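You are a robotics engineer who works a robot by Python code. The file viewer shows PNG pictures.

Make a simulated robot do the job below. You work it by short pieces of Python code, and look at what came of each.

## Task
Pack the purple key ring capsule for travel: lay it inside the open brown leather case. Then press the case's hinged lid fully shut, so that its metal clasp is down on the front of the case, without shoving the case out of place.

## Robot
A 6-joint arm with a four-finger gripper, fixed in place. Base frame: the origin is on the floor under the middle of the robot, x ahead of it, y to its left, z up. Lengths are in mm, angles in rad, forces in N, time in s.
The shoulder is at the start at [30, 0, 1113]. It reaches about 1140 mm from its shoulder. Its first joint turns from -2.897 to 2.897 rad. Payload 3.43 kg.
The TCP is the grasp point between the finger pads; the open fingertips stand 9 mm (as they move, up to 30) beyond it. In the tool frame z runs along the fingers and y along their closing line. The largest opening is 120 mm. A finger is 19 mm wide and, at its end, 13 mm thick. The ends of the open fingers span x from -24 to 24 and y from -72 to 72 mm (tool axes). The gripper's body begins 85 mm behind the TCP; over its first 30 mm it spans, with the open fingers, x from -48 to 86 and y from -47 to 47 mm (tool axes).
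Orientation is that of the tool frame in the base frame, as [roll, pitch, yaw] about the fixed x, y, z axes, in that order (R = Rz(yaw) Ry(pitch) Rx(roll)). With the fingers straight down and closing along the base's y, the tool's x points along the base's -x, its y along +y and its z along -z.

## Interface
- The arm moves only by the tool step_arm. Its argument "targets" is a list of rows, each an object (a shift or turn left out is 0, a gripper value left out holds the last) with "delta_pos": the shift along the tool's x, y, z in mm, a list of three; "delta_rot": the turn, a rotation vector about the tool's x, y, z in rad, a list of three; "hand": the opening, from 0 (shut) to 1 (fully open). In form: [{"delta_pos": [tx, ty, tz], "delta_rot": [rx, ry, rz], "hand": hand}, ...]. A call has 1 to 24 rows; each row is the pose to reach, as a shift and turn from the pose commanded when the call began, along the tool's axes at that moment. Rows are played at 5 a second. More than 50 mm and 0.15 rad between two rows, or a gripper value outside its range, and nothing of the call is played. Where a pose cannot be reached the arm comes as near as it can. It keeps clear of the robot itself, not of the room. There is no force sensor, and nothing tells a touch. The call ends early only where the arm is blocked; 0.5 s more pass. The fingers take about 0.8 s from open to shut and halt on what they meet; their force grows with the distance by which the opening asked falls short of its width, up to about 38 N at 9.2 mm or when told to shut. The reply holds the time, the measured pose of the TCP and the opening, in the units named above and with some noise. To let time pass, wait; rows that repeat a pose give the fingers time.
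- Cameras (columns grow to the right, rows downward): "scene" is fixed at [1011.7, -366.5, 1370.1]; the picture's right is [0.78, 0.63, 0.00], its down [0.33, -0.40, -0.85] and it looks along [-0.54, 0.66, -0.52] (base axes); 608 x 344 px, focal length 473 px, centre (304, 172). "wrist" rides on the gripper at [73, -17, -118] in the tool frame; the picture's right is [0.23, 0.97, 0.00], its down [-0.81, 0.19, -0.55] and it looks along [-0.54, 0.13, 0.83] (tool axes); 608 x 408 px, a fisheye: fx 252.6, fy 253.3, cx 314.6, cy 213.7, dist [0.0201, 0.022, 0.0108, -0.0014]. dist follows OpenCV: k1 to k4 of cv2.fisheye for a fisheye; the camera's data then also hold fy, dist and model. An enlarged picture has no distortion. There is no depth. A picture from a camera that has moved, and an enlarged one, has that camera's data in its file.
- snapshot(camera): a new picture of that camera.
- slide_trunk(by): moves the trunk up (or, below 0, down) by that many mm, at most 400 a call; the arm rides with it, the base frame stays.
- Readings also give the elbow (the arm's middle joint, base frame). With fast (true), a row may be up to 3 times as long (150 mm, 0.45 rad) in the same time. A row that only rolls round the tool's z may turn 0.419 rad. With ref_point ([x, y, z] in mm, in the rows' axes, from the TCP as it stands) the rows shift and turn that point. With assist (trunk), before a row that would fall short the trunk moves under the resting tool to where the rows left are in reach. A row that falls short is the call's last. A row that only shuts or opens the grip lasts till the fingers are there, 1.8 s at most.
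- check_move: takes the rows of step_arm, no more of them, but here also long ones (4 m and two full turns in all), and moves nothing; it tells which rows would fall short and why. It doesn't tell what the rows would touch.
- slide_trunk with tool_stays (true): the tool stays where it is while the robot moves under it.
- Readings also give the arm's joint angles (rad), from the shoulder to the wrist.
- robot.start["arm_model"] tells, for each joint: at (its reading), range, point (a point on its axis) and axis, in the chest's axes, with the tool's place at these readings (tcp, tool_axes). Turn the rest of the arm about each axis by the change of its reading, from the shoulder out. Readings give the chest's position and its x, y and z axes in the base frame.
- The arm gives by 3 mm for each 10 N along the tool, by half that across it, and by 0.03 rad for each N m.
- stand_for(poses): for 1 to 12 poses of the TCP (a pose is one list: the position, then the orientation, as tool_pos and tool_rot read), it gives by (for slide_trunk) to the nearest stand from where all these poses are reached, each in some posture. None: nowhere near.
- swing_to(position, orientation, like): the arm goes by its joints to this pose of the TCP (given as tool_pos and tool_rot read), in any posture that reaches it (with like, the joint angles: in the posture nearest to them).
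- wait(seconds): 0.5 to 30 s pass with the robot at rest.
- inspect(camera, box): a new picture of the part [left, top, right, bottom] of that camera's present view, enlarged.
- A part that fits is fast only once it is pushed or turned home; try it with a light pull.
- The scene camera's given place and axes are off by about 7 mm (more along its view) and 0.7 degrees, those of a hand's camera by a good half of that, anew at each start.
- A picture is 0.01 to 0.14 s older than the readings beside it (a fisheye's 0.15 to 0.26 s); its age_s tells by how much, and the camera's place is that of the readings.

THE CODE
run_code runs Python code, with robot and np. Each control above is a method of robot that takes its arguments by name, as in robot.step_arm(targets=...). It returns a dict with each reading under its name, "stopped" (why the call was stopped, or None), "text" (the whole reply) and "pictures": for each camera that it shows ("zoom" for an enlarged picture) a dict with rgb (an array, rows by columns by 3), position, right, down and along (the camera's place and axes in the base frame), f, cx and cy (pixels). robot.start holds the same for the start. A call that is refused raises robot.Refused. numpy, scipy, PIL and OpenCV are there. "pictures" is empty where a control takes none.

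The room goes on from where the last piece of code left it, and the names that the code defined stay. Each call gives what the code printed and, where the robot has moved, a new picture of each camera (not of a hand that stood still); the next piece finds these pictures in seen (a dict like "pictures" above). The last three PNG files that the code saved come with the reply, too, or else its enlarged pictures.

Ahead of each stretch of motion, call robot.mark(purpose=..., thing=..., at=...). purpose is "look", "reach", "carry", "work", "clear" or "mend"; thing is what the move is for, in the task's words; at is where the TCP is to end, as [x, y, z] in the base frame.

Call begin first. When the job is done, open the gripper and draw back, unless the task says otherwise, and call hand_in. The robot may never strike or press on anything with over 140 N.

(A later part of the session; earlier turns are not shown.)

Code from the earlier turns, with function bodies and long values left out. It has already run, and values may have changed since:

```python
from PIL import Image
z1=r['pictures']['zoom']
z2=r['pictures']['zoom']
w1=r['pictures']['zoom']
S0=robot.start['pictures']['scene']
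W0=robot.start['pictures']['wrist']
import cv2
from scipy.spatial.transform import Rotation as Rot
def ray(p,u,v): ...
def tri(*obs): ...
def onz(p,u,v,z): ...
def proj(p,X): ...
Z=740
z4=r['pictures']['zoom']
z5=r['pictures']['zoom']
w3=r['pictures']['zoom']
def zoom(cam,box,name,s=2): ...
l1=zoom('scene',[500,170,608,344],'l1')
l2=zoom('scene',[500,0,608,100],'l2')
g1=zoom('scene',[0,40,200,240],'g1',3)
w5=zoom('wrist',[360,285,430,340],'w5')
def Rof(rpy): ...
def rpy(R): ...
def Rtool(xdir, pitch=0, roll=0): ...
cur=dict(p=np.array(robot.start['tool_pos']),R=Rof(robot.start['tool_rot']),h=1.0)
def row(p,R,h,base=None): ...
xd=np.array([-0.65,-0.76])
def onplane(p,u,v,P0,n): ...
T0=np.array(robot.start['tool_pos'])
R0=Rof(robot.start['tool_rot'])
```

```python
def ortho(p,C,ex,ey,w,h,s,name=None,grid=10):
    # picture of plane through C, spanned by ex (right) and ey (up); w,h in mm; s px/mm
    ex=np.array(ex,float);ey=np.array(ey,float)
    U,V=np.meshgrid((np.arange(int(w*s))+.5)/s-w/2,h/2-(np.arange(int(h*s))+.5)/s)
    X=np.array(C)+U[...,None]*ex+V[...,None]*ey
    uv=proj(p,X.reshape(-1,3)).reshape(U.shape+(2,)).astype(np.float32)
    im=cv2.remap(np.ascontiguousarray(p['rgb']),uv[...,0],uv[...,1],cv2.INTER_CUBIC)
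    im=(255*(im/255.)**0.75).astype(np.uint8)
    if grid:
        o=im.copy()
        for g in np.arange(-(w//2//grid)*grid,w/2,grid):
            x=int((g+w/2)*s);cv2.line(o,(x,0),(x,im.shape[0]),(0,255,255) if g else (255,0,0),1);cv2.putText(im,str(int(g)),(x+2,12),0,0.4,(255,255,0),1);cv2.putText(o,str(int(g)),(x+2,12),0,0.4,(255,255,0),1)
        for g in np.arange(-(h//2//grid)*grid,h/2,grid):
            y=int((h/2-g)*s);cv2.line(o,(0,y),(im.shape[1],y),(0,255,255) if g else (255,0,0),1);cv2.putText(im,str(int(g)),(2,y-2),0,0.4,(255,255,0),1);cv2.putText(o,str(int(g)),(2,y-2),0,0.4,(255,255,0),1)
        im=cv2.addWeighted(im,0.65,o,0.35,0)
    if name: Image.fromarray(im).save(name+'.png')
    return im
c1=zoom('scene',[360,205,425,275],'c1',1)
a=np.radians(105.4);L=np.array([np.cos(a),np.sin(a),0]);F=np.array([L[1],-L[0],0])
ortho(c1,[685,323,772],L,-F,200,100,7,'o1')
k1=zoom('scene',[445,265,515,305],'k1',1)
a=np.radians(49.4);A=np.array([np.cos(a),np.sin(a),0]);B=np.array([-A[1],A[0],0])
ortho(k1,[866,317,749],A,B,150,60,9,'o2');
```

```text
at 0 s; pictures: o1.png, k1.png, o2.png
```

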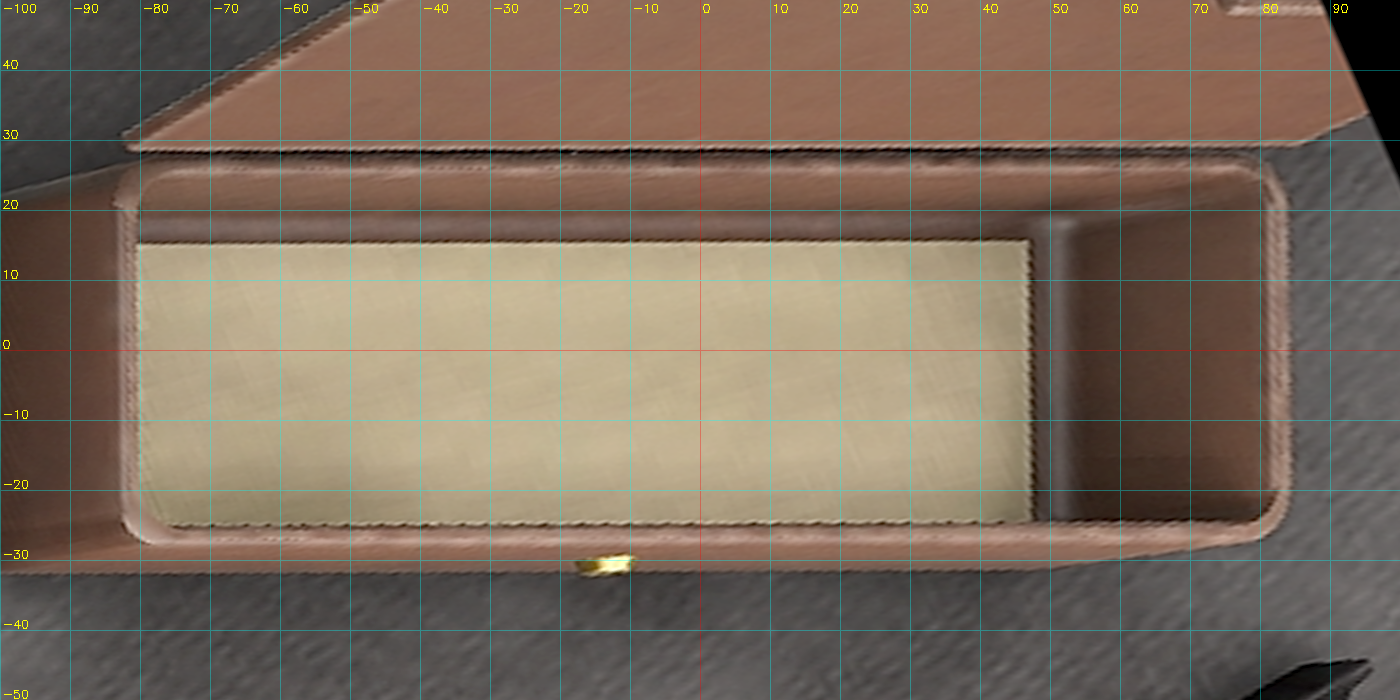

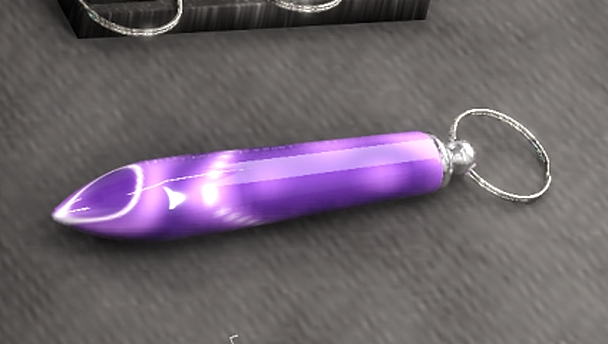

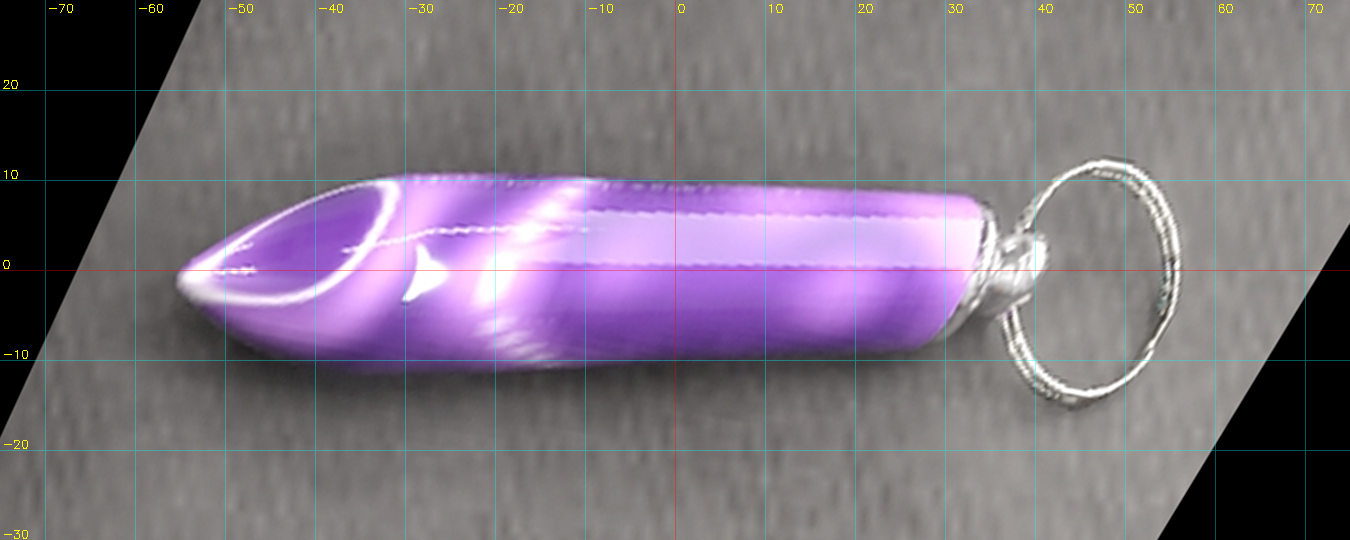

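```python
fL=zoom('wrist',[130,125,240,235],'fL');fR=zoom('wrist',[380,175,490,285],'fR')
from PIL import ImageDraw
def overlay(z,pts,name,lines=None,r=4):
    im=Image.fromarray(z['rgb']).convert('RGB');d=ImageDraw.Draw(im)
    if pts is not None and len(pts):
        for u,v in proj(z,np.array(pts)): d.ellipse([u-r,v-r,u+r,v+r],outline=(255,0,0))
    for ln in lines or []:
        d.line([tuple(q) for q in proj(z,np.array(ln))],fill=(255,255,0))
    im.save(name+'.png')
overlay(fL,[T0+R0@[x,-59.75,9] for x in(-24,-5,5,24)],'fL')
overlay(fR,[T0+R0@[x,59.75,9] for x in(-24,-5,5,24)],'fR')
print([proj(fL,T0+R0@[x,-59.75,9]).round() for x in(-24,-5,5,24)])
print([proj(fR,T0+R0@[x,59.75,9]).round() for x in(-24,-5,5,24)])
```

```text
[array([[998., 951.]]), array([[1000.,  736.]]), array([[1002.,  609.]]), array([[1005.,  340.]])]
[array([[108., 739.]]), array([[211., 551.]]), array([[270., 443.]]), array([[396., 213.]])]
at 0 s; pictures: fL.png, fR.png
```

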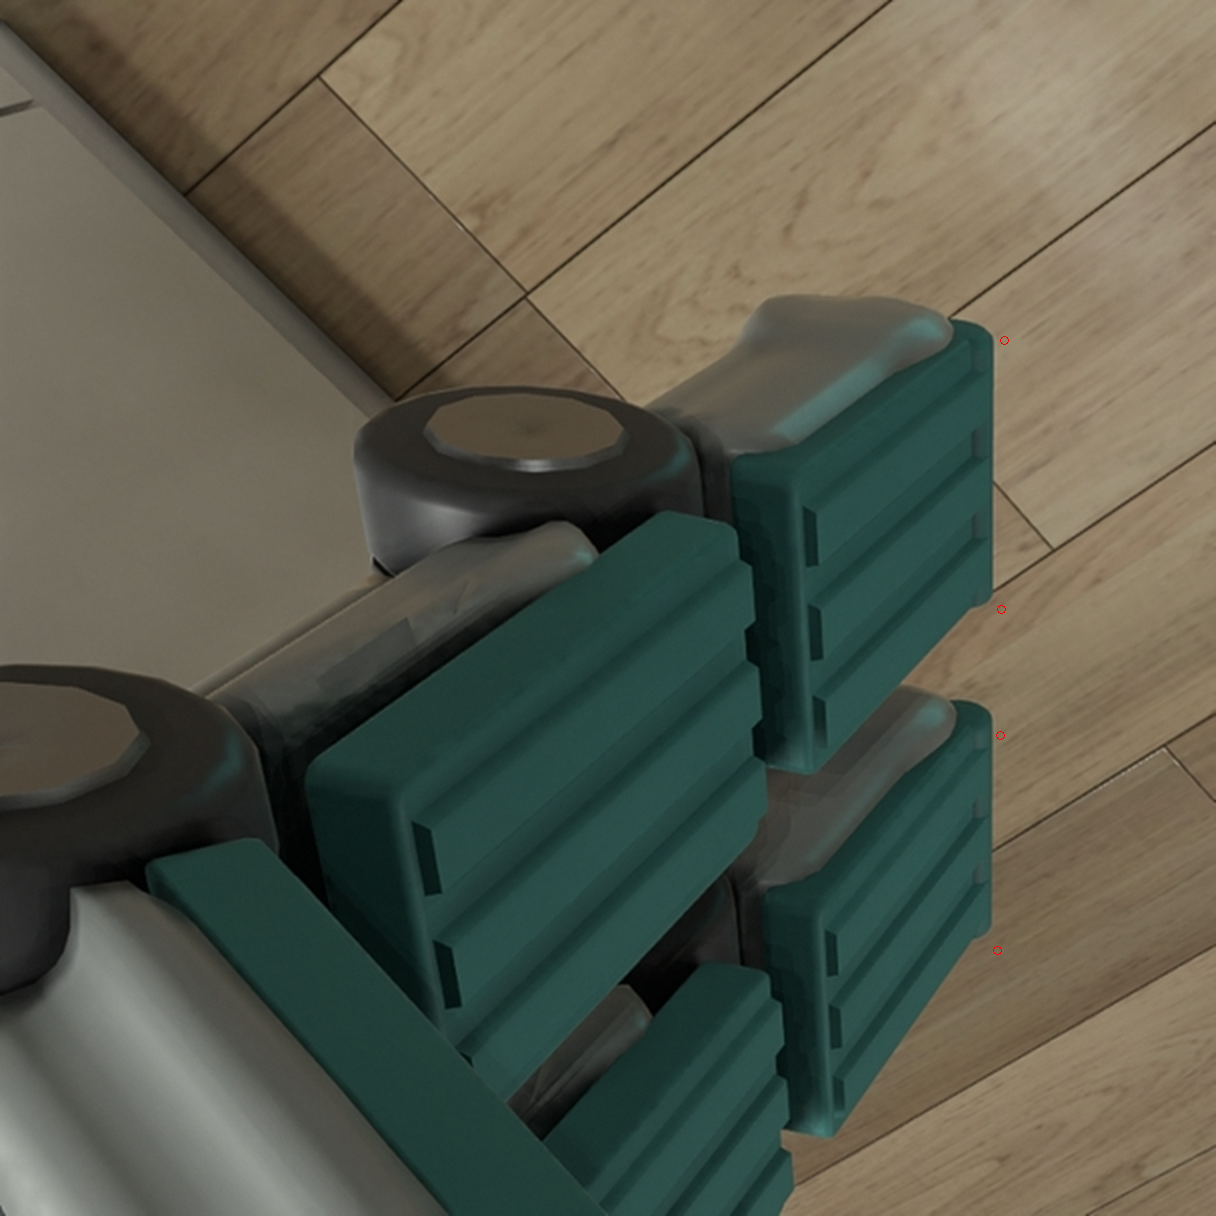

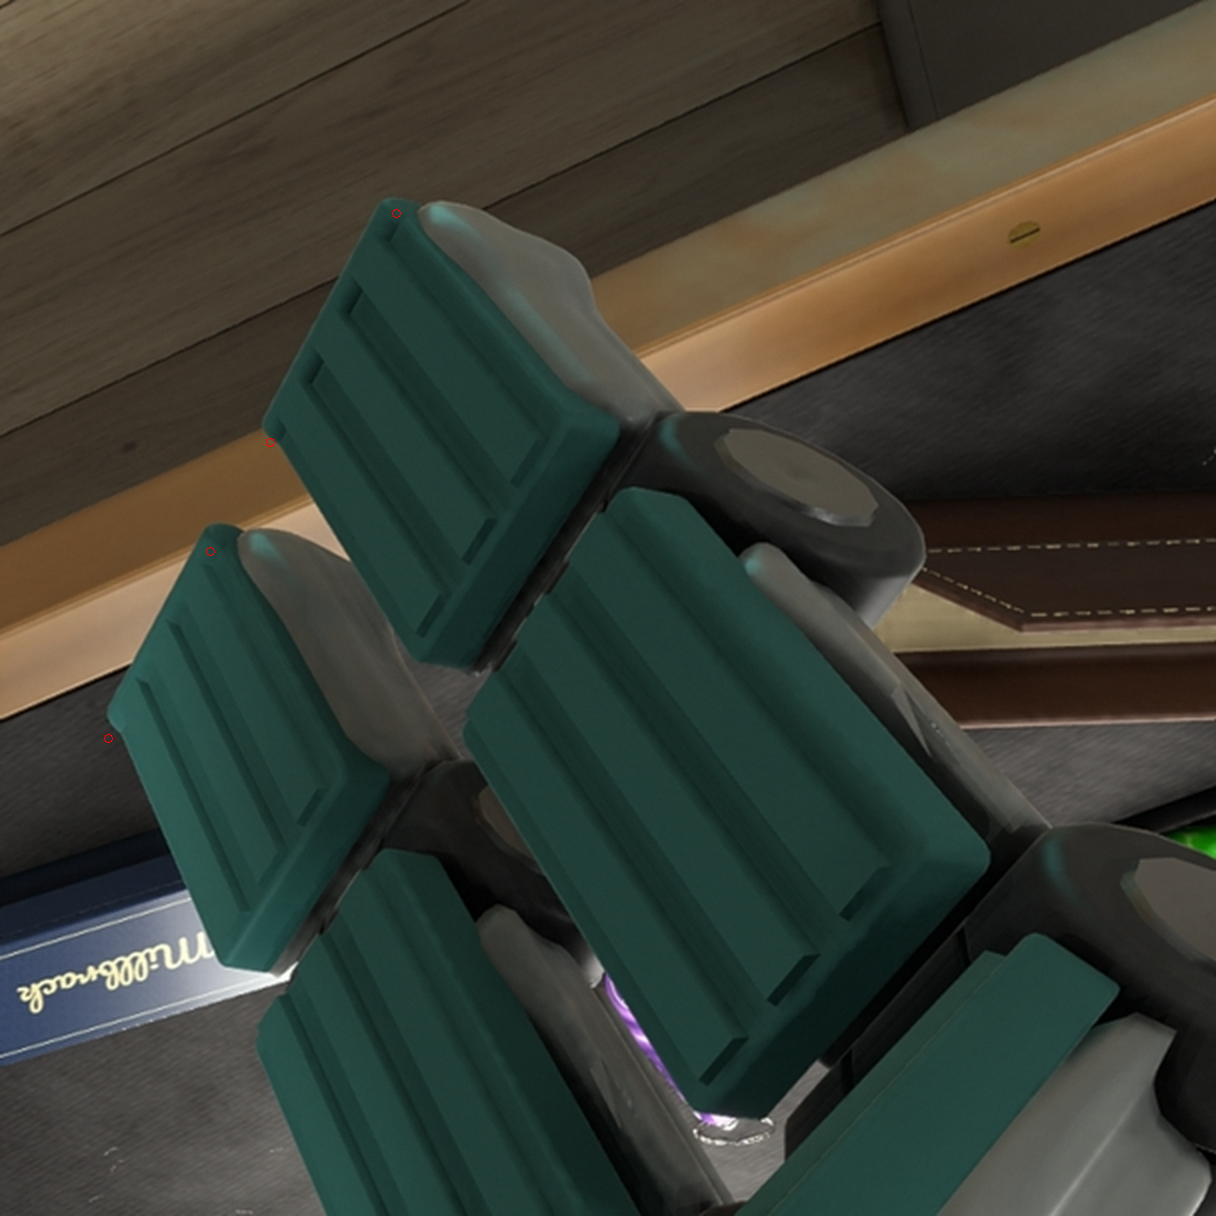

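```python
from scipy.spatial.transform import Slerp
from scipy.interpolate import CubicSpline, PchipInterpolator
def path(wps,step=38,rstep=0.11,nmin=2,ease=0.5):
    # wps: list of (p,R,h) after the current commanded pose; smooth path sampled into rows
    P=np.array([cur['p']]+[np.array(w[0],float) for w in wps]);Rs=Rot.from_matrix([cur['R']]+[w[1] for w in wps]);H=[cur['h']]+[w[2] for w in wps]
    seg=[max(np.linalg.norm(P[i+1]-P[i])/step,(Rs[i].inv()*Rs[i+1]).magnitude()/rstep,1e-3) for i in range(len(wps))]
    s=np.r_[0,np.cumsum(seg)]
    n=max(nmin,int(np.ceil(s[-1]*(1+ease*0.25))))
    t=np.arange(1,n+1)/n;t=(1-ease)*t+ease*(3*t**2-2*t**3);t=np.clip(t*s[-1],0,s[-1])
    f=PchipInterpolator(s,P) if len(wps)>1 else (lambda x:P[0]+np.outer(x/s[-1],P[1]-P[0]))
    return list(zip(f(t),Slerp(s,Rs)(t).as_matrix(),np.interp(t,s,H)))
log=[]
def play(poses,check=True,**kw):
    global last
    rows=[row(*q) for q in poses]
    if check:
        c=robot.check_move(targets=rows)['text']
        if 'every row is in reach' not in c:
            print('NOT PLAYED',c);return None
    r=robot.step_arm(targets=rows,**kw);last=r
    cur.update(p=np.array(poses[-1][0],float),R=poses[-1][1],h=float(poses[-1][2]))
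    print(r['text']);print('rows',len(rows),'pos err',(np.array(r['tool_pos'])-cur['p']).round(1),'rot err',Rot.from_matrix(cur['R'].T@Rof(r['tool_rot'])).as_rotvec().round(4))
    log.append(r);return r
def wcam(p,R):
    c=dict(W0);c['position']=np.array(p)+R@(R0.T@(W0['position']-T0))
    for k in('right','down','along'):c[k]=R@(R0.T@W0[k])
    return c
RG=Rtool(-A,2,8)
for W in ([760,190,890],[745,200,890],[770,220,880]):
    print(W,proj(wcam(W,Rtool(-A,2,4)),np.array([[830,276,748],[905,360,745],[678,243,765],[730,258,765],[685,420,765],[632,405,765],[1044,227,830],[930,320,990]])).round().tolist())
ps=path([([760,200,885],Rtool(-A,2,5),0.42)])
print(len(ps),robot.check_move(targets=[row(*q) for q in ps])['text'])
```

```text
[760, 190, 890] [[306.0, 218.0], [289.0, 273.0], [419.0, 154.0], [377.0, 184.0], [441.0, 266.0], [475.0, 247.0], [148.0, 277.0], [210.0, 435.0]]
[745, 200, 890] [[291.0, 216.0], [278.0, 271.0], [402.0, 151.0], [361.0, 181.0], [431.0, 265.0], [464.0, 246.0], [139.0, 274.0], [193.0, 430.0]]
[770, 220, 880] [[300.0, 201.0], [283.0, 264.0], [422.0, 127.0], [378.0, 160.0], [447.0, 255.0], [483.0, 234.0], [133.0, 265.0], [190.0, 439.0]]
14 every row is in reach
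at 0 s; pictures: scene, wrist
```

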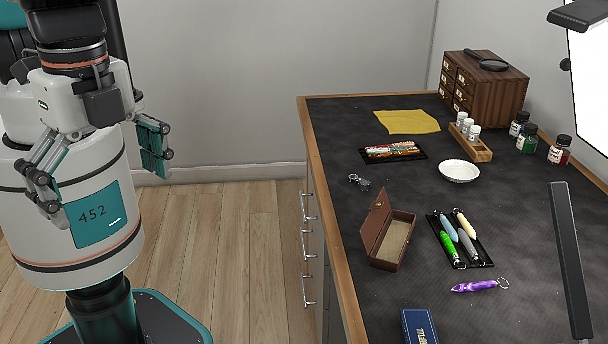

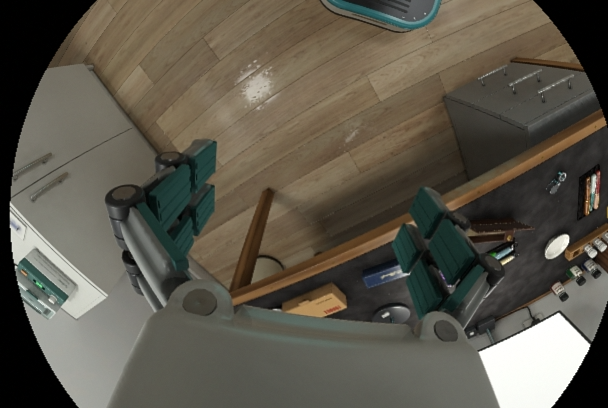

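```python
robot.mark(purpose='reach',thing='purple key ring capsule',at=[850,298,772])
r=play(path([([768,205,880],Rtool(-A,2,5),0.36)]))
P1=r['pictures'];T1=np.array(r['tool_pos']);R1=Rof(r['tool_rot'])
```

```text
t: 3.9
tool_pos: [766.6, 206.2, 881.7]
tool_rot: [-3.053, 0.035, -2.275]
grip_width: 43.2
joint angles: [-0.29, 0.937, 0.0, 2.22, -0.054, 1.489, -0.574]
elbow: [352.0, 95.7, 1361.4]
joints allow a turn about the tool's z of: [3.491, -2.443]
trunk travel left (down, up): [-100.0, 440.0]
chest position: [5.3, 0.9, 1112.3]
chest axes: [[1.0, 0.0, -0.0039], [0.0, 1.0, -0.0016], [0.0039, 0.0016, 1.0]]
rows 14 pos err [-1.4  1.2  1.7] rot err [ 0.0012 -0.0003 -0.0013]
at 4 s; pictures: scene, wrist
```

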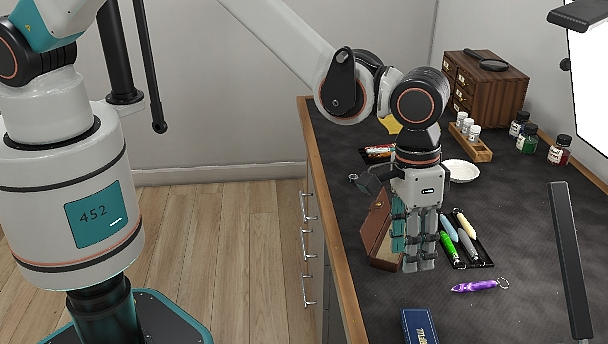

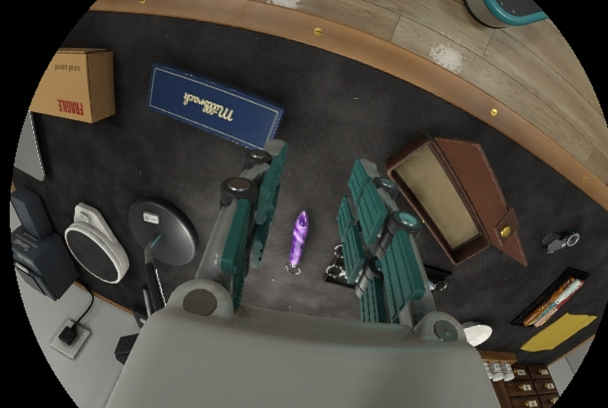

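```python
a1=zoom('wrist',[260,200,340,280],'a1')
a2=zoom('wrist',[380,125,530,275],'a2')
a3=zoom('wrist',[100,190,220,340],'a3')
print(a1['position'],P1['wrist']['position'],a1['age_s'])
a4=zoom('scene',[380,190,470,285],'/tmp/a4')
```

```text
Traceback (most recent call last):
  File "code13", line 4, in <module>
    print(a1['position'],P1['wrist']['position'],a1['age_s'])
                         ~~^^^^^^^^^
KeyError: 'wrist'
at 4 s; pictures: a1.png, a2.png, a3.png
```

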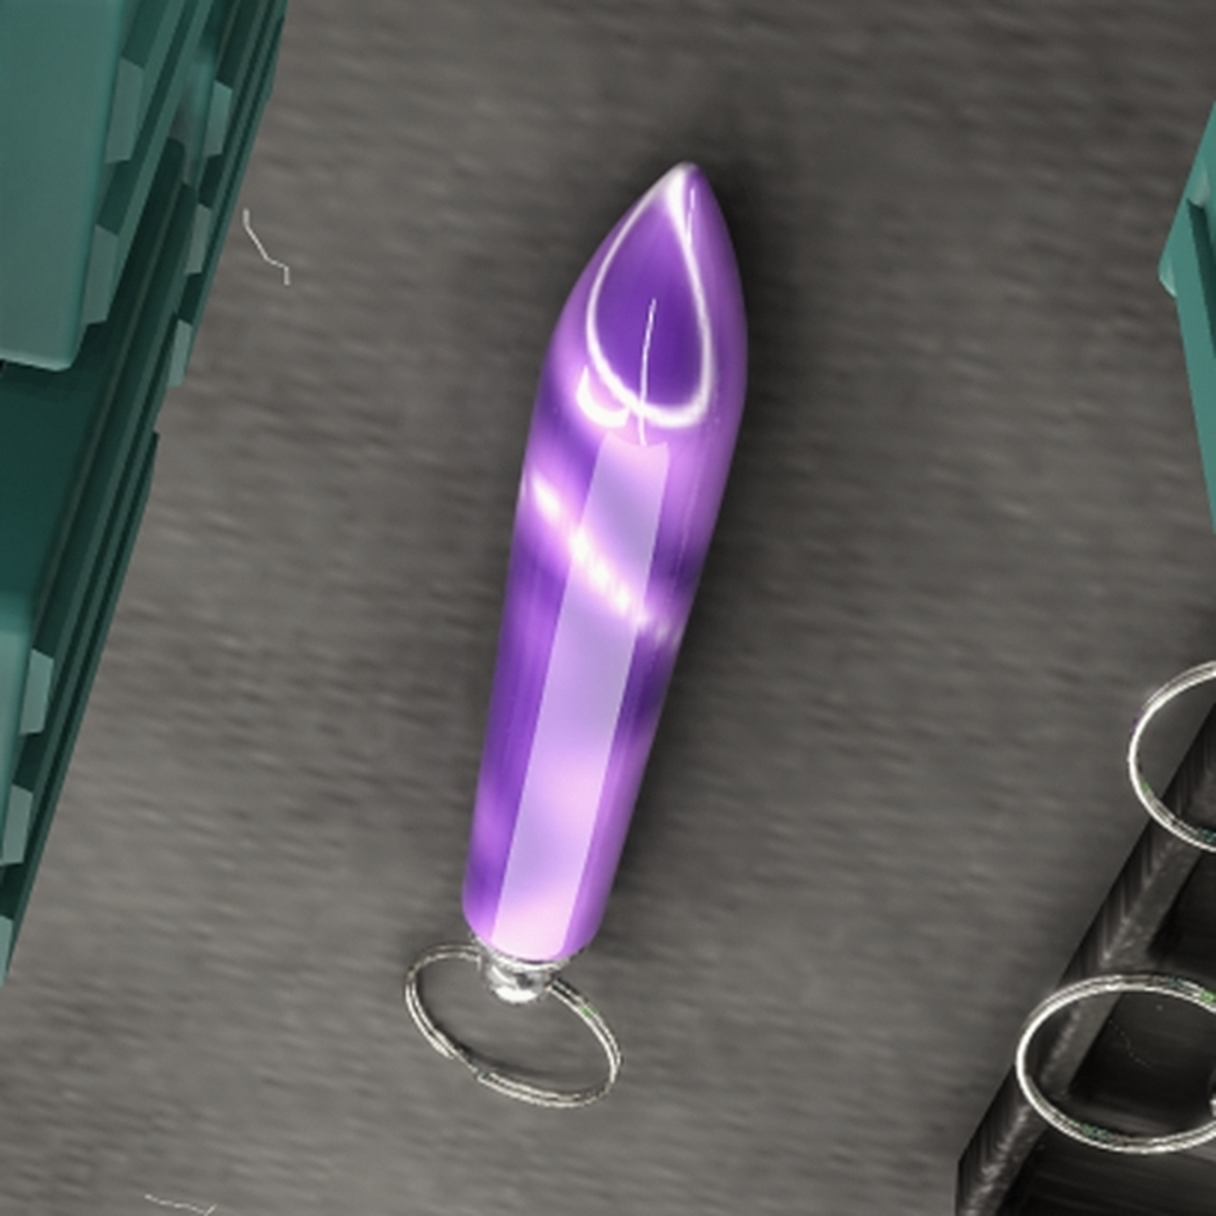

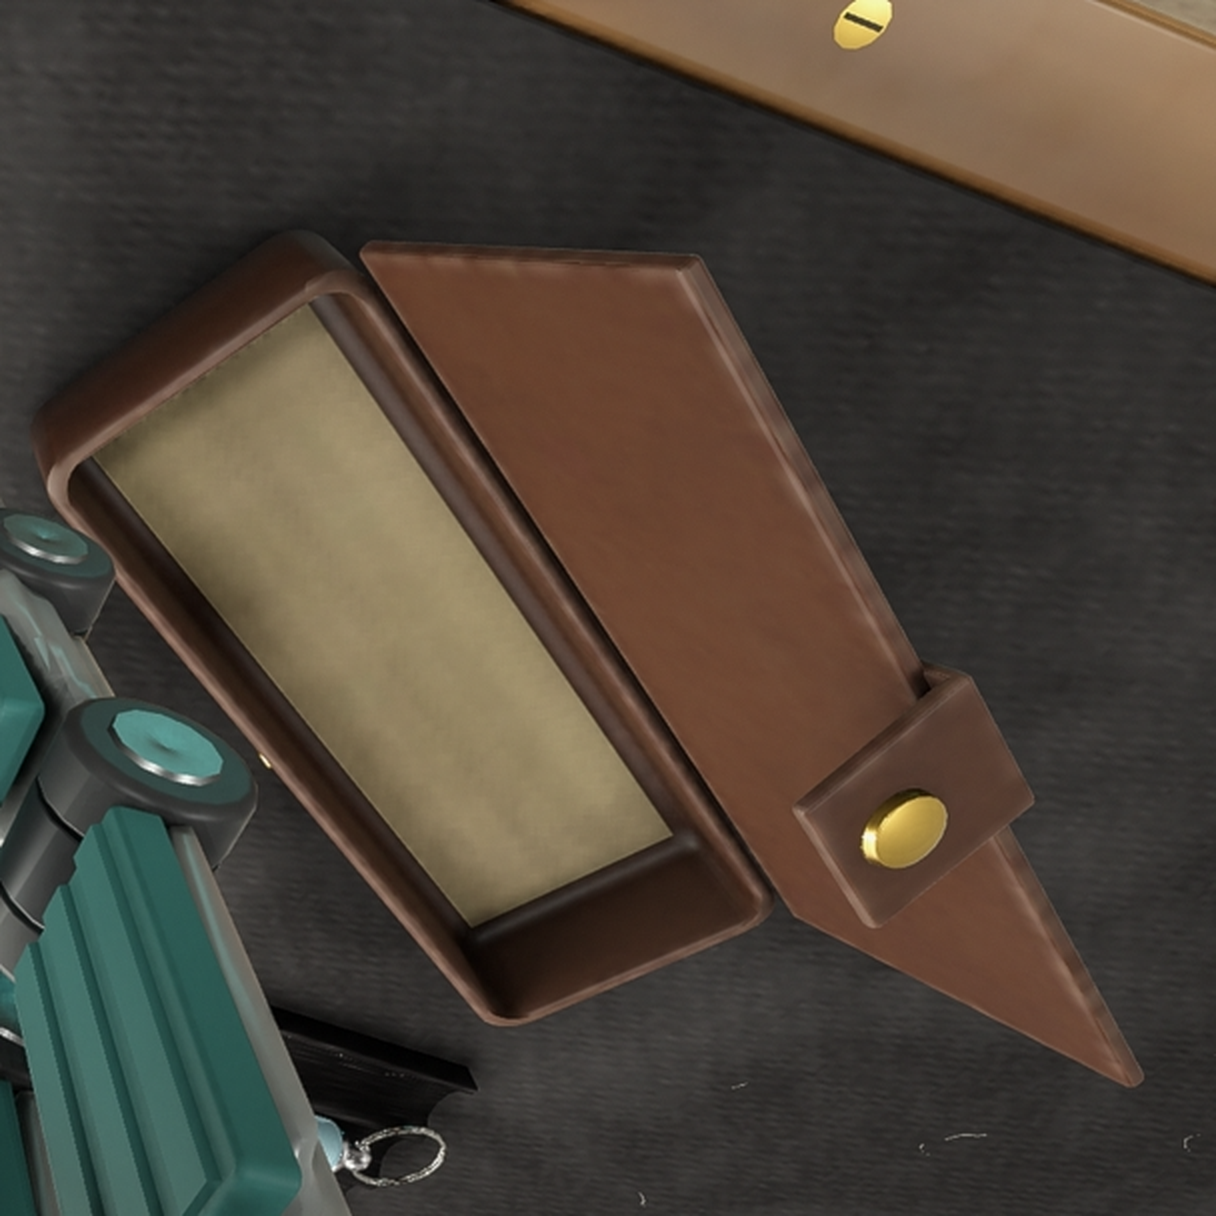

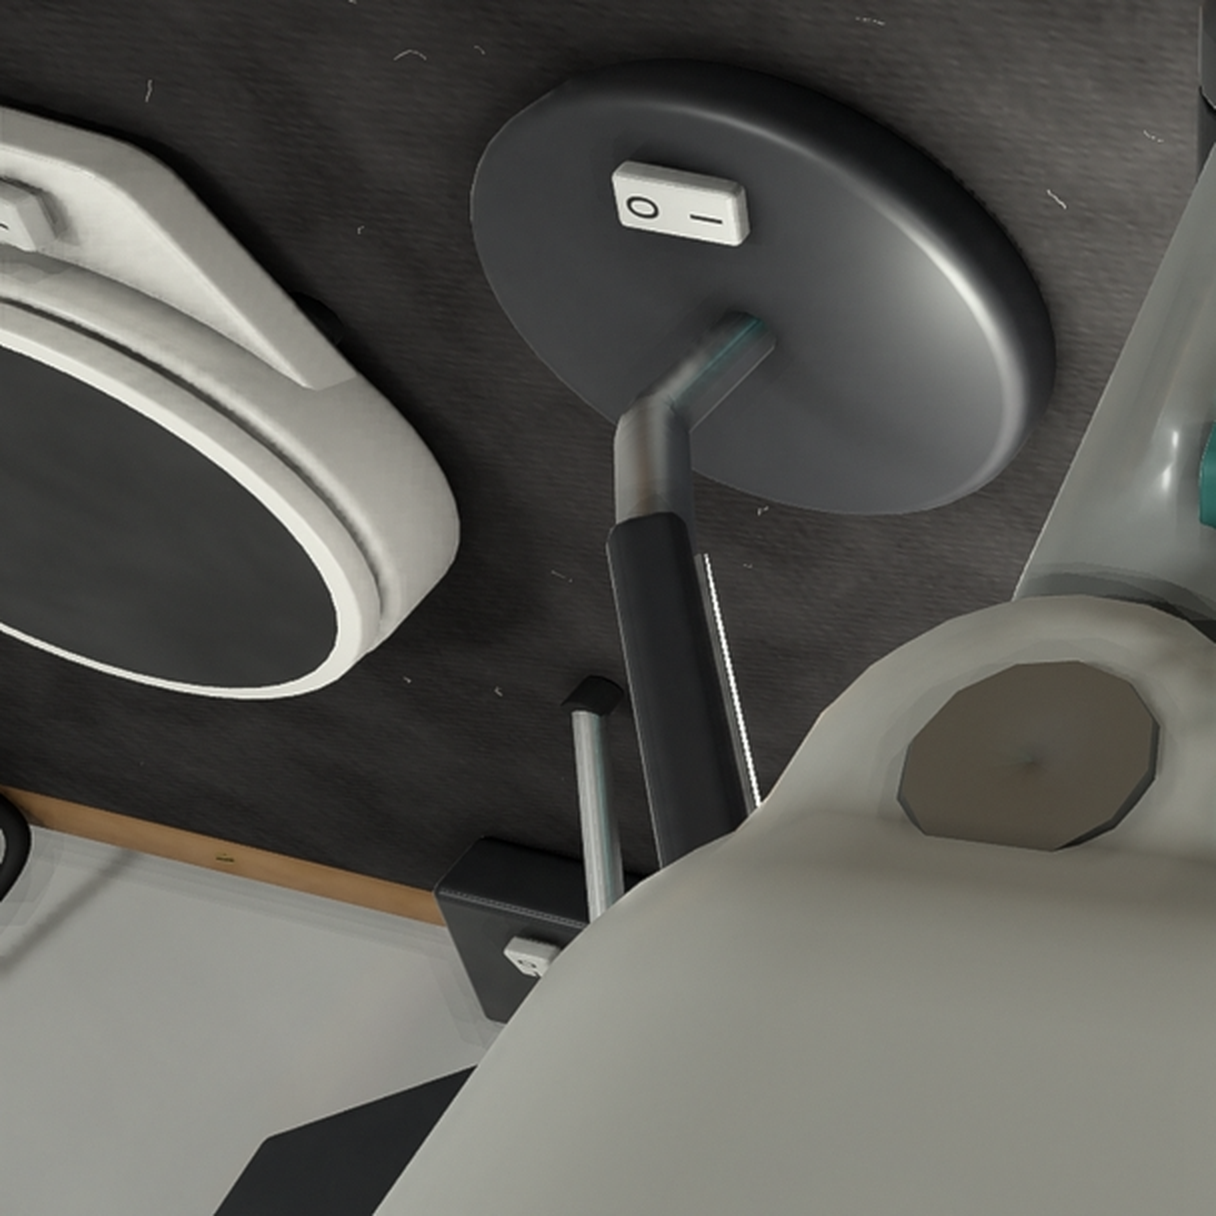

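```python
from scipy.optimize import least_squares
def s2(z):
    z=dict(z);z['f']*=2;z['cx']=(z['cx']+.5)*2-.5;z['cy']=(z['cy']+.5)*2-.5;z['rgb']=cv2.resize(z['rgb'],None,fx=2,fy=2,interpolation=cv2.INTER_CUBIC);return z
Z4,Z5,W3=s2(z4),s2(z5),s2(w3)
CT=R0.T@(W0['position']-T0);CR=R0.T@np.c_[W0['right'],W0['down'],W0['along']]
def is_scene(p): return np.linalg.norm(p['position']-S0['position'])<1
def toolpose(p):
    R=np.c_[p['right'],p['down'],p['along']]@np.linalg.inv(CR);return p['position']-R@CT,R
def corr(p,x=None,e=None):
    x=XC if x is None else x
    q=dict(p);M=np.c_[p['right'],p['down'],p['along']]
    if is_scene(p): dp,dr=x[:3],x[3:6]
    else: dp,dr=x[6:9],x[9:12]
    q['position']=p['position']+M@dp;M=M@Rot.from_rotvec(dr).as_matrix()
    if e is not None:
        q['position']=q['position']+e[:3];M=Rot.from_rotvec(e[3:]).as_matrix()@M
    q['right'],q['down'],q['along']=M.T;return q
obs={
'screwA':[(W3,168,99),(a2,862,22),(Z4,88,664)],
'clasp':[(W3,588,554),(a2,906,829),(Z4,492,235)],
'lidFT':[(W3,982,468),(a2,1138,1080),(Z4,544,62)],
'lidNT':[(W3,166,494),(a2,694,260),(Z4,309,507),(Z5,257,133)],
'tabN':[(W3,508,590),(a2,803,812),(Z4,518,274)],
'tabF':[(W3,637,589),(a2,877,925),(Z4,553,206)],
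'tip':[(a1,688,165),(k1,53,216)],
'ball':[(a1,517,980),(k1,461,156)],
'dust1':[(a1,246,211),(z2,303,301)],
'dust2':[(a1,287,283),(z2,314,291)],
'lin':[(a2,673,833),(Z4,631,388)],
'lidNB':[(a2,364,250),(Z5,352,407)],
'lidFB':[(a2,797,915),(Z4,614,275)],
'ringB':[(W3,675,638),(a2,401,1155),(Z4,1082,326)],
'O':[(a3,642,207),(w5,391,615)],
'I':[(a3,706,218),(w5,443,589)],
'screwB':[(z1,61,54),(w1,297,149)],
'screwC':[(S0,944/3,468/3),(w1,544,42)],
}
# fingertip corners in tool frame
tobs=[(fL,[23.5,-59.75,9],993,330),(fL,[4.5,-59.75,9],993,597),(fL,[-4.5,-59.75,9],991,712),(fL,[-23.5,-59.75,9],991,932),
      (fR,[23.5,59.75,9],384,200),(fR,[4.5,59.75,9],261,430),(fR,[-4.5,59.75,9],205,528),(fR,[-23.5,59.75,9],106,720)]
sobs=[(g1,T0+R0@[-23.5,-59.75,9],368,962),(g1,T0+R0@[-23.5,59.75,9],853,719)]
def BA(verbose=True):
    global XC,PT,EP
    names=list(obs);views={}
    def vk(p):
        if is_scene(p): return None
        for k,v in views.items():
            if np.linalg.norm(v-p['position'])<2: return k
        views[len(views)]=p['position'];return len(views)-1
    O=[(i,p,u,v,vk(p)) for i,n in enumerate(names) for p,u,v in obs[n]]
    nv=len(views)
    X0=np.array([tri(*obs[n])[0] for n in names])
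    def res(x):
        c=x[:12];E=x[12:12+6*nv].reshape(-1,6);X=x[12+6*nv:].reshape(-1,3);out=[]
        for i,p,u,v,k in O:
            sg=max(0.7,p['f']*0.0008)
            out+=list((proj(corr(p,c,None if k is None else E[k]),X[i])[0]-[u,v])/sg)
        for p,Xt,u,v in tobs:
            T,R=toolpose(p);out+=list((proj(corr(p,c),T+R@Xt)[0]-[u,v])/(p['f']*0.003))
        for p,Xw,u,v in sobs: out+=list((proj(corr(p,c),Xw)[0]-[u,v])/(p['f']*0.002))
        out+=list(c/[5,5,8,.01,.01,.01,3,3,4,.006,.006,.006]);out+=list((E/[.4,.4,.4,.001,.001,.001]).ravel())
        return np.array(out)
    s=least_squares(res,np.r_[np.zeros(12+6*nv),X0.ravel()],loss='soft_l1',x_scale='jac')
    XC=s.x[:12];EP=s.x[12:12+6*nv].reshape(-1,6);PT=dict(zip(names,s.x[12+6*nv:].reshape(-1,3)))
    if verbose:
        print('XC',XC.round(4));print('E',EP.round(4));f=s.fun;j=0
        for n in names:
            m=2*len(obs[n]);print(n,PT[n].round(1),f[j:j+m].round(1));j+=m
        print('rest',f[j:j+2*len(tobs)+2*len(sobs)].round(1))
np.set_printoptions(suppress=True,linewidth=160)
BA()
```

```text
XC [ 0.9831 -4.8034 13.7687  0.0062 -0.0048 -0.0016  0.7579  1.0087  0.0896 -0.0014 -0.0011  0.0008]
E [[-0.0078  0.087   0.0374  0.0001  0.0001  0.0001]
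 [ 0.0038 -0.0507 -0.0323  0.     -0.0001 -0.0001]]
screwA [596.1 244.7 758.4] [ 0.1  0.2  0.   0.1 -0.7  0.4]
clasp [640.7 313.9 845.4] [-0.5 -0.3  0.2  0.2  0.4  0.5]
lidFT [607.5 389.2 836. ] [ 0.2  0.2 -0.1 -0.2 -0.2 -1. ]
lidNT [652.8 230.9 835.2] [ 0.1  0.1 -0.1  0.1 -0.7  0.1 -0.2  0.1]
tabN [652.3 304.7 846.6] [ 2.9  0.7 -0.1 -0.6  0.7  0.2]
tabF [645.4 328.1 847.3] [-0.5 -0.4  0.1  0.3 -0.1 -0.1]
tip [822.4 267.8 768.7] [-0.   0.1 -0.2  0.2]
ball [879.6 340.  766.4] [-0.  -0.2  0.3 -0.4]
dust1 [860.7 261.9 760.2] [-0.  0. -0.  0.]
dust2 [861.7 269.5 759.6] [ 0.  -0.1  0.2 -0.1]
lin [635.6 390.9 761.5] [-0.   0.1 -0.2  0.1]
lidNB [672.2 235.7 786.3] [ 0.1 -0.1  0.8  0.1]
lidFB [625.7 397.  783.8] [ 0.  -0.   0.1 -0.1]
ringB [703.1 468.5 765.2] [-0.2 -0.3  0.   0.4 -0.3  0.3]
O [1016.3  182.5  784.5] [-0.  0.  0. -0.]
I [1008.1  190.1  783. ] [-0.1  0.1  0.  -0.2]
screwB [465.1 377.4 757.8] [ 0.2 -0.6 -0.3 -0.3]
screwC [334.1 507.3 759.5] [-0.1  0.2  0.   0. ]
rest [ 0.2 -0.1 -0.1  0.3  0.1  0.2 -0.2 -0.3  0.1  0.1 -0.2  0.1  0.3  0.2 -0.3 -0.3  1.  -0.9 -0.8  0.5]
at 4 s; pictures: none, as the robot has not moved
```

```python
print('wrist only',tri((W3,168,99),(a2,862,22)),tri((W3,588,554),(a2,906,829)),tri((a3,642,207),(w5,391,615)))
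# lamp bar: plane from wrist view of its near top edge, rays from scene
o,d1=ray(corr(a3),610,545);_,d2=ray(corr(a3),662,866);n=np.cross(d1,d2)
o,d3=ray(corr(a3),680,515);_,d4=ray(corr(a3),737,828);n2=np.cross(d3,d4)
for nm,nn in(('top',n),('under',n2)):
    print(nm,[onplane(corr(l1),*q,o,nn).round() for q in [(1090,665),(990,50),(1075,660),(977,58),(1158,664),(1053,45)]])
print('post',onz(corr(a3),752,332,779))
A=PT['ball']-PT['tip'];A[2]=0;A/=np.linalg.norm(A);B=np.array([-A[1],A[0],0]);print('A',np.degrees(np.arctan2(A[1],A[0])))
ortho(corr(a1),PT['tip']*[1,1,0]+[0,0,767.5]+A*50,A,B,140,50,9,'o2')
L=PT['lidFT']-PT['lidNT'];L[2]=0;L/=np.linalg.norm(L);F=np.array([L[1],-L[0],0]);print('L',np.degrees(np.arctan2(L[1],L[0])))
C=(PT['lidNB']+PT['lidFB'])/2+F*29;C[2]=784;print(C)
i1=ortho(corr(a2),C,L,-F,200,80,7);i2=ortho(corr(c1),C,L,-F,200,80,7)
Image.fromarray(np.vstack([i1,i2])).save('o1.png')
```

```text
wrist only (array([594.8, 244.3, 756.6]), [0.5, 0.5]) (array([639.7, 314.6, 843.4]), [0.3, 0.3]) (array([1013.6,  181.2,  784.8]), [0.7, 0.7])
top [array([1015.,  221.,  837.]), array([913., 322., 999.]), array([1010.,  218.,  838.]), array([911., 317., 997.]), array([1033.,  237.,  836.]), array([ 930.,  339., 1000.])]
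under [array([1015.,  230.,  829.]), array([912., 330., 995.]), array([1010.,  227.,  830.]), array([909., 325., 993.]), array([1033.,  247.,  827.]), array([929., 348., 995.])]
post [1029.6  216.5  779. ]
A 51.60054177308788
L 105.95825881633549
[676.80782707 324.34606436 784.        ]
at 4 s; pictures: o2.png, o1.png
```

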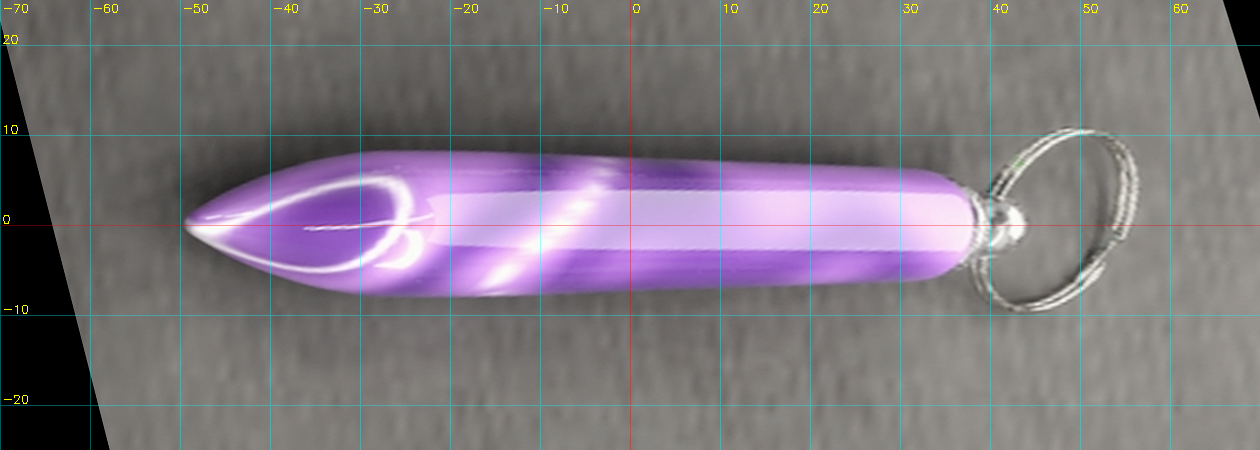

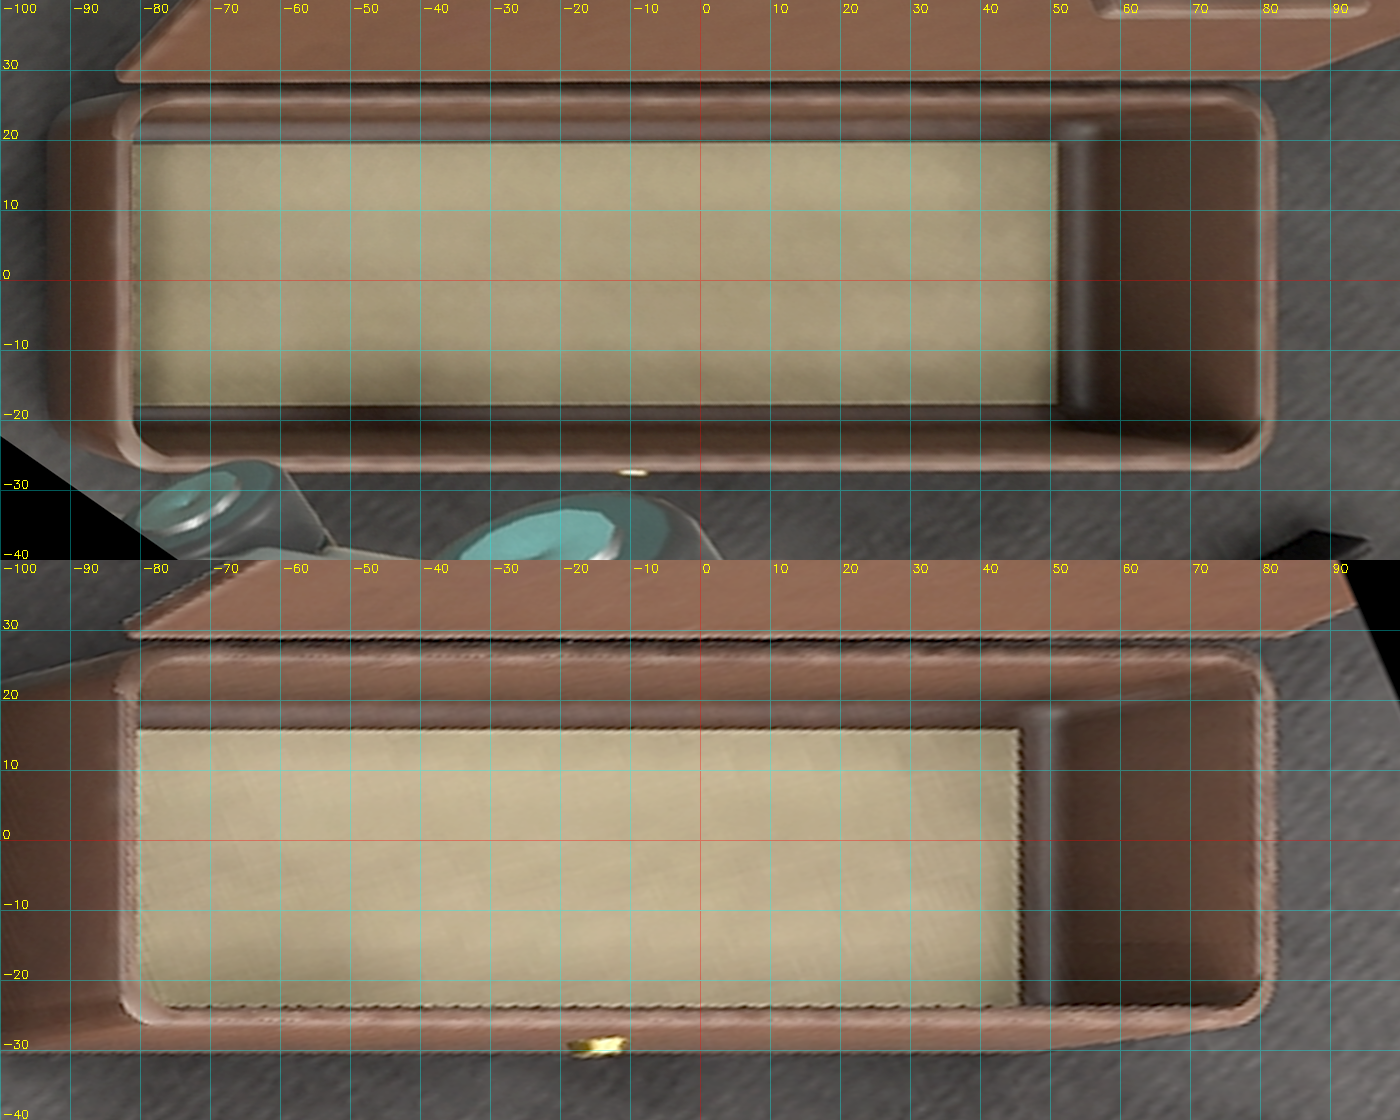

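```python
RG=Rtool(-A,0,3)
Gc=PT['tip']+A*31;Gc[2]=767.7
G=Gc-24*RG[:,2];print(G)
print(robot.check_move(targets=[row(G-[0,0,3],RG,0.26)])['text'])
pre=G-20*RG[:,2]
r=play(path([(pre+[-22,-26,14],RG,0.28),(pre,RG,0.26)],step=30))
```

```text
[840.64685096 292.86362361 791.66710883]
every row is in reach
t: 5.9
tool_pos: [835.0, 292.6, 811.6]
tool_rot: [-3.088, 0.0, -2.239]
grip_width: 31.2
joint angles: [-0.361, 1.293, 0.0, 2.023, -0.045, 1.538, -0.543]
elbow: [402.2, 141.2, 1228.0]
joints allow a turn about the tool's z of: [3.491, -2.443]
trunk travel left (down, up): [-100.0, 440.0]
chest position: [5.8, 1.4, 1112.3]
chest axes: [[1.0, 0.0, -0.0044], [0.0, 1.0, -0.0021], [0.0044, 0.0021, 1.0]]
rows 6 pos err [-4.8 -0.9 -0. ] rot err [ 0.0012 -0.0001 -0.002 ]
at 6 s; pictures: scene, wrist
```

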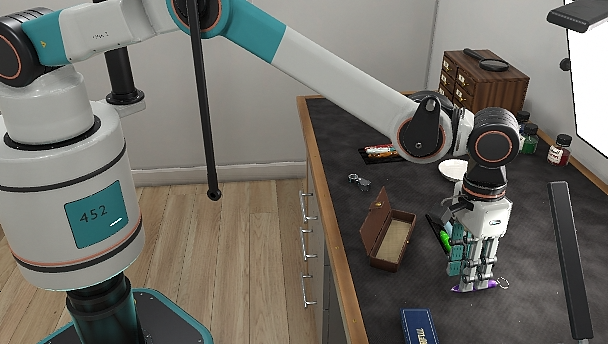

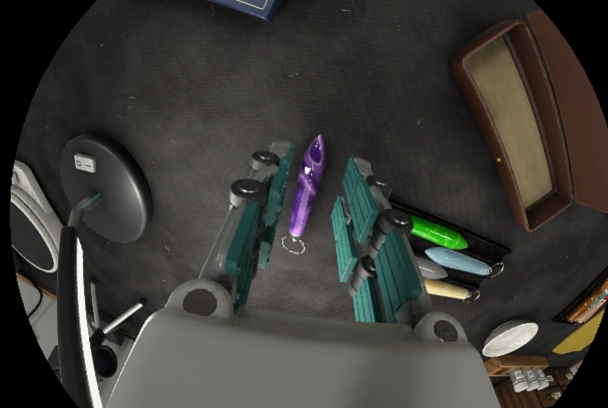

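```python
s=robot.snapshot(camera='wrist');print(s['text']);print(toolpose(s['pictures']['wrist'])[0],cur['p'])
b1=zoom('wrist',[245,125,385,275],'b1')
b2=zoom('wrist',[440,10,600,240],'b2')
b3=zoom('scene',[440,245,520,310],'b3')
print(toolpose(b1)[0],toolpose(b2)[0])
```

```text
taken
[835.6493533  293.28127666 810.90090881] [839.82653788 293.51378311 811.63969953]
[835.6493533  293.28127666 810.90090881] [835.6493533  293.28127666 810.90090881]
at 6 s; pictures: b1.png, b2.png, b3.png
```

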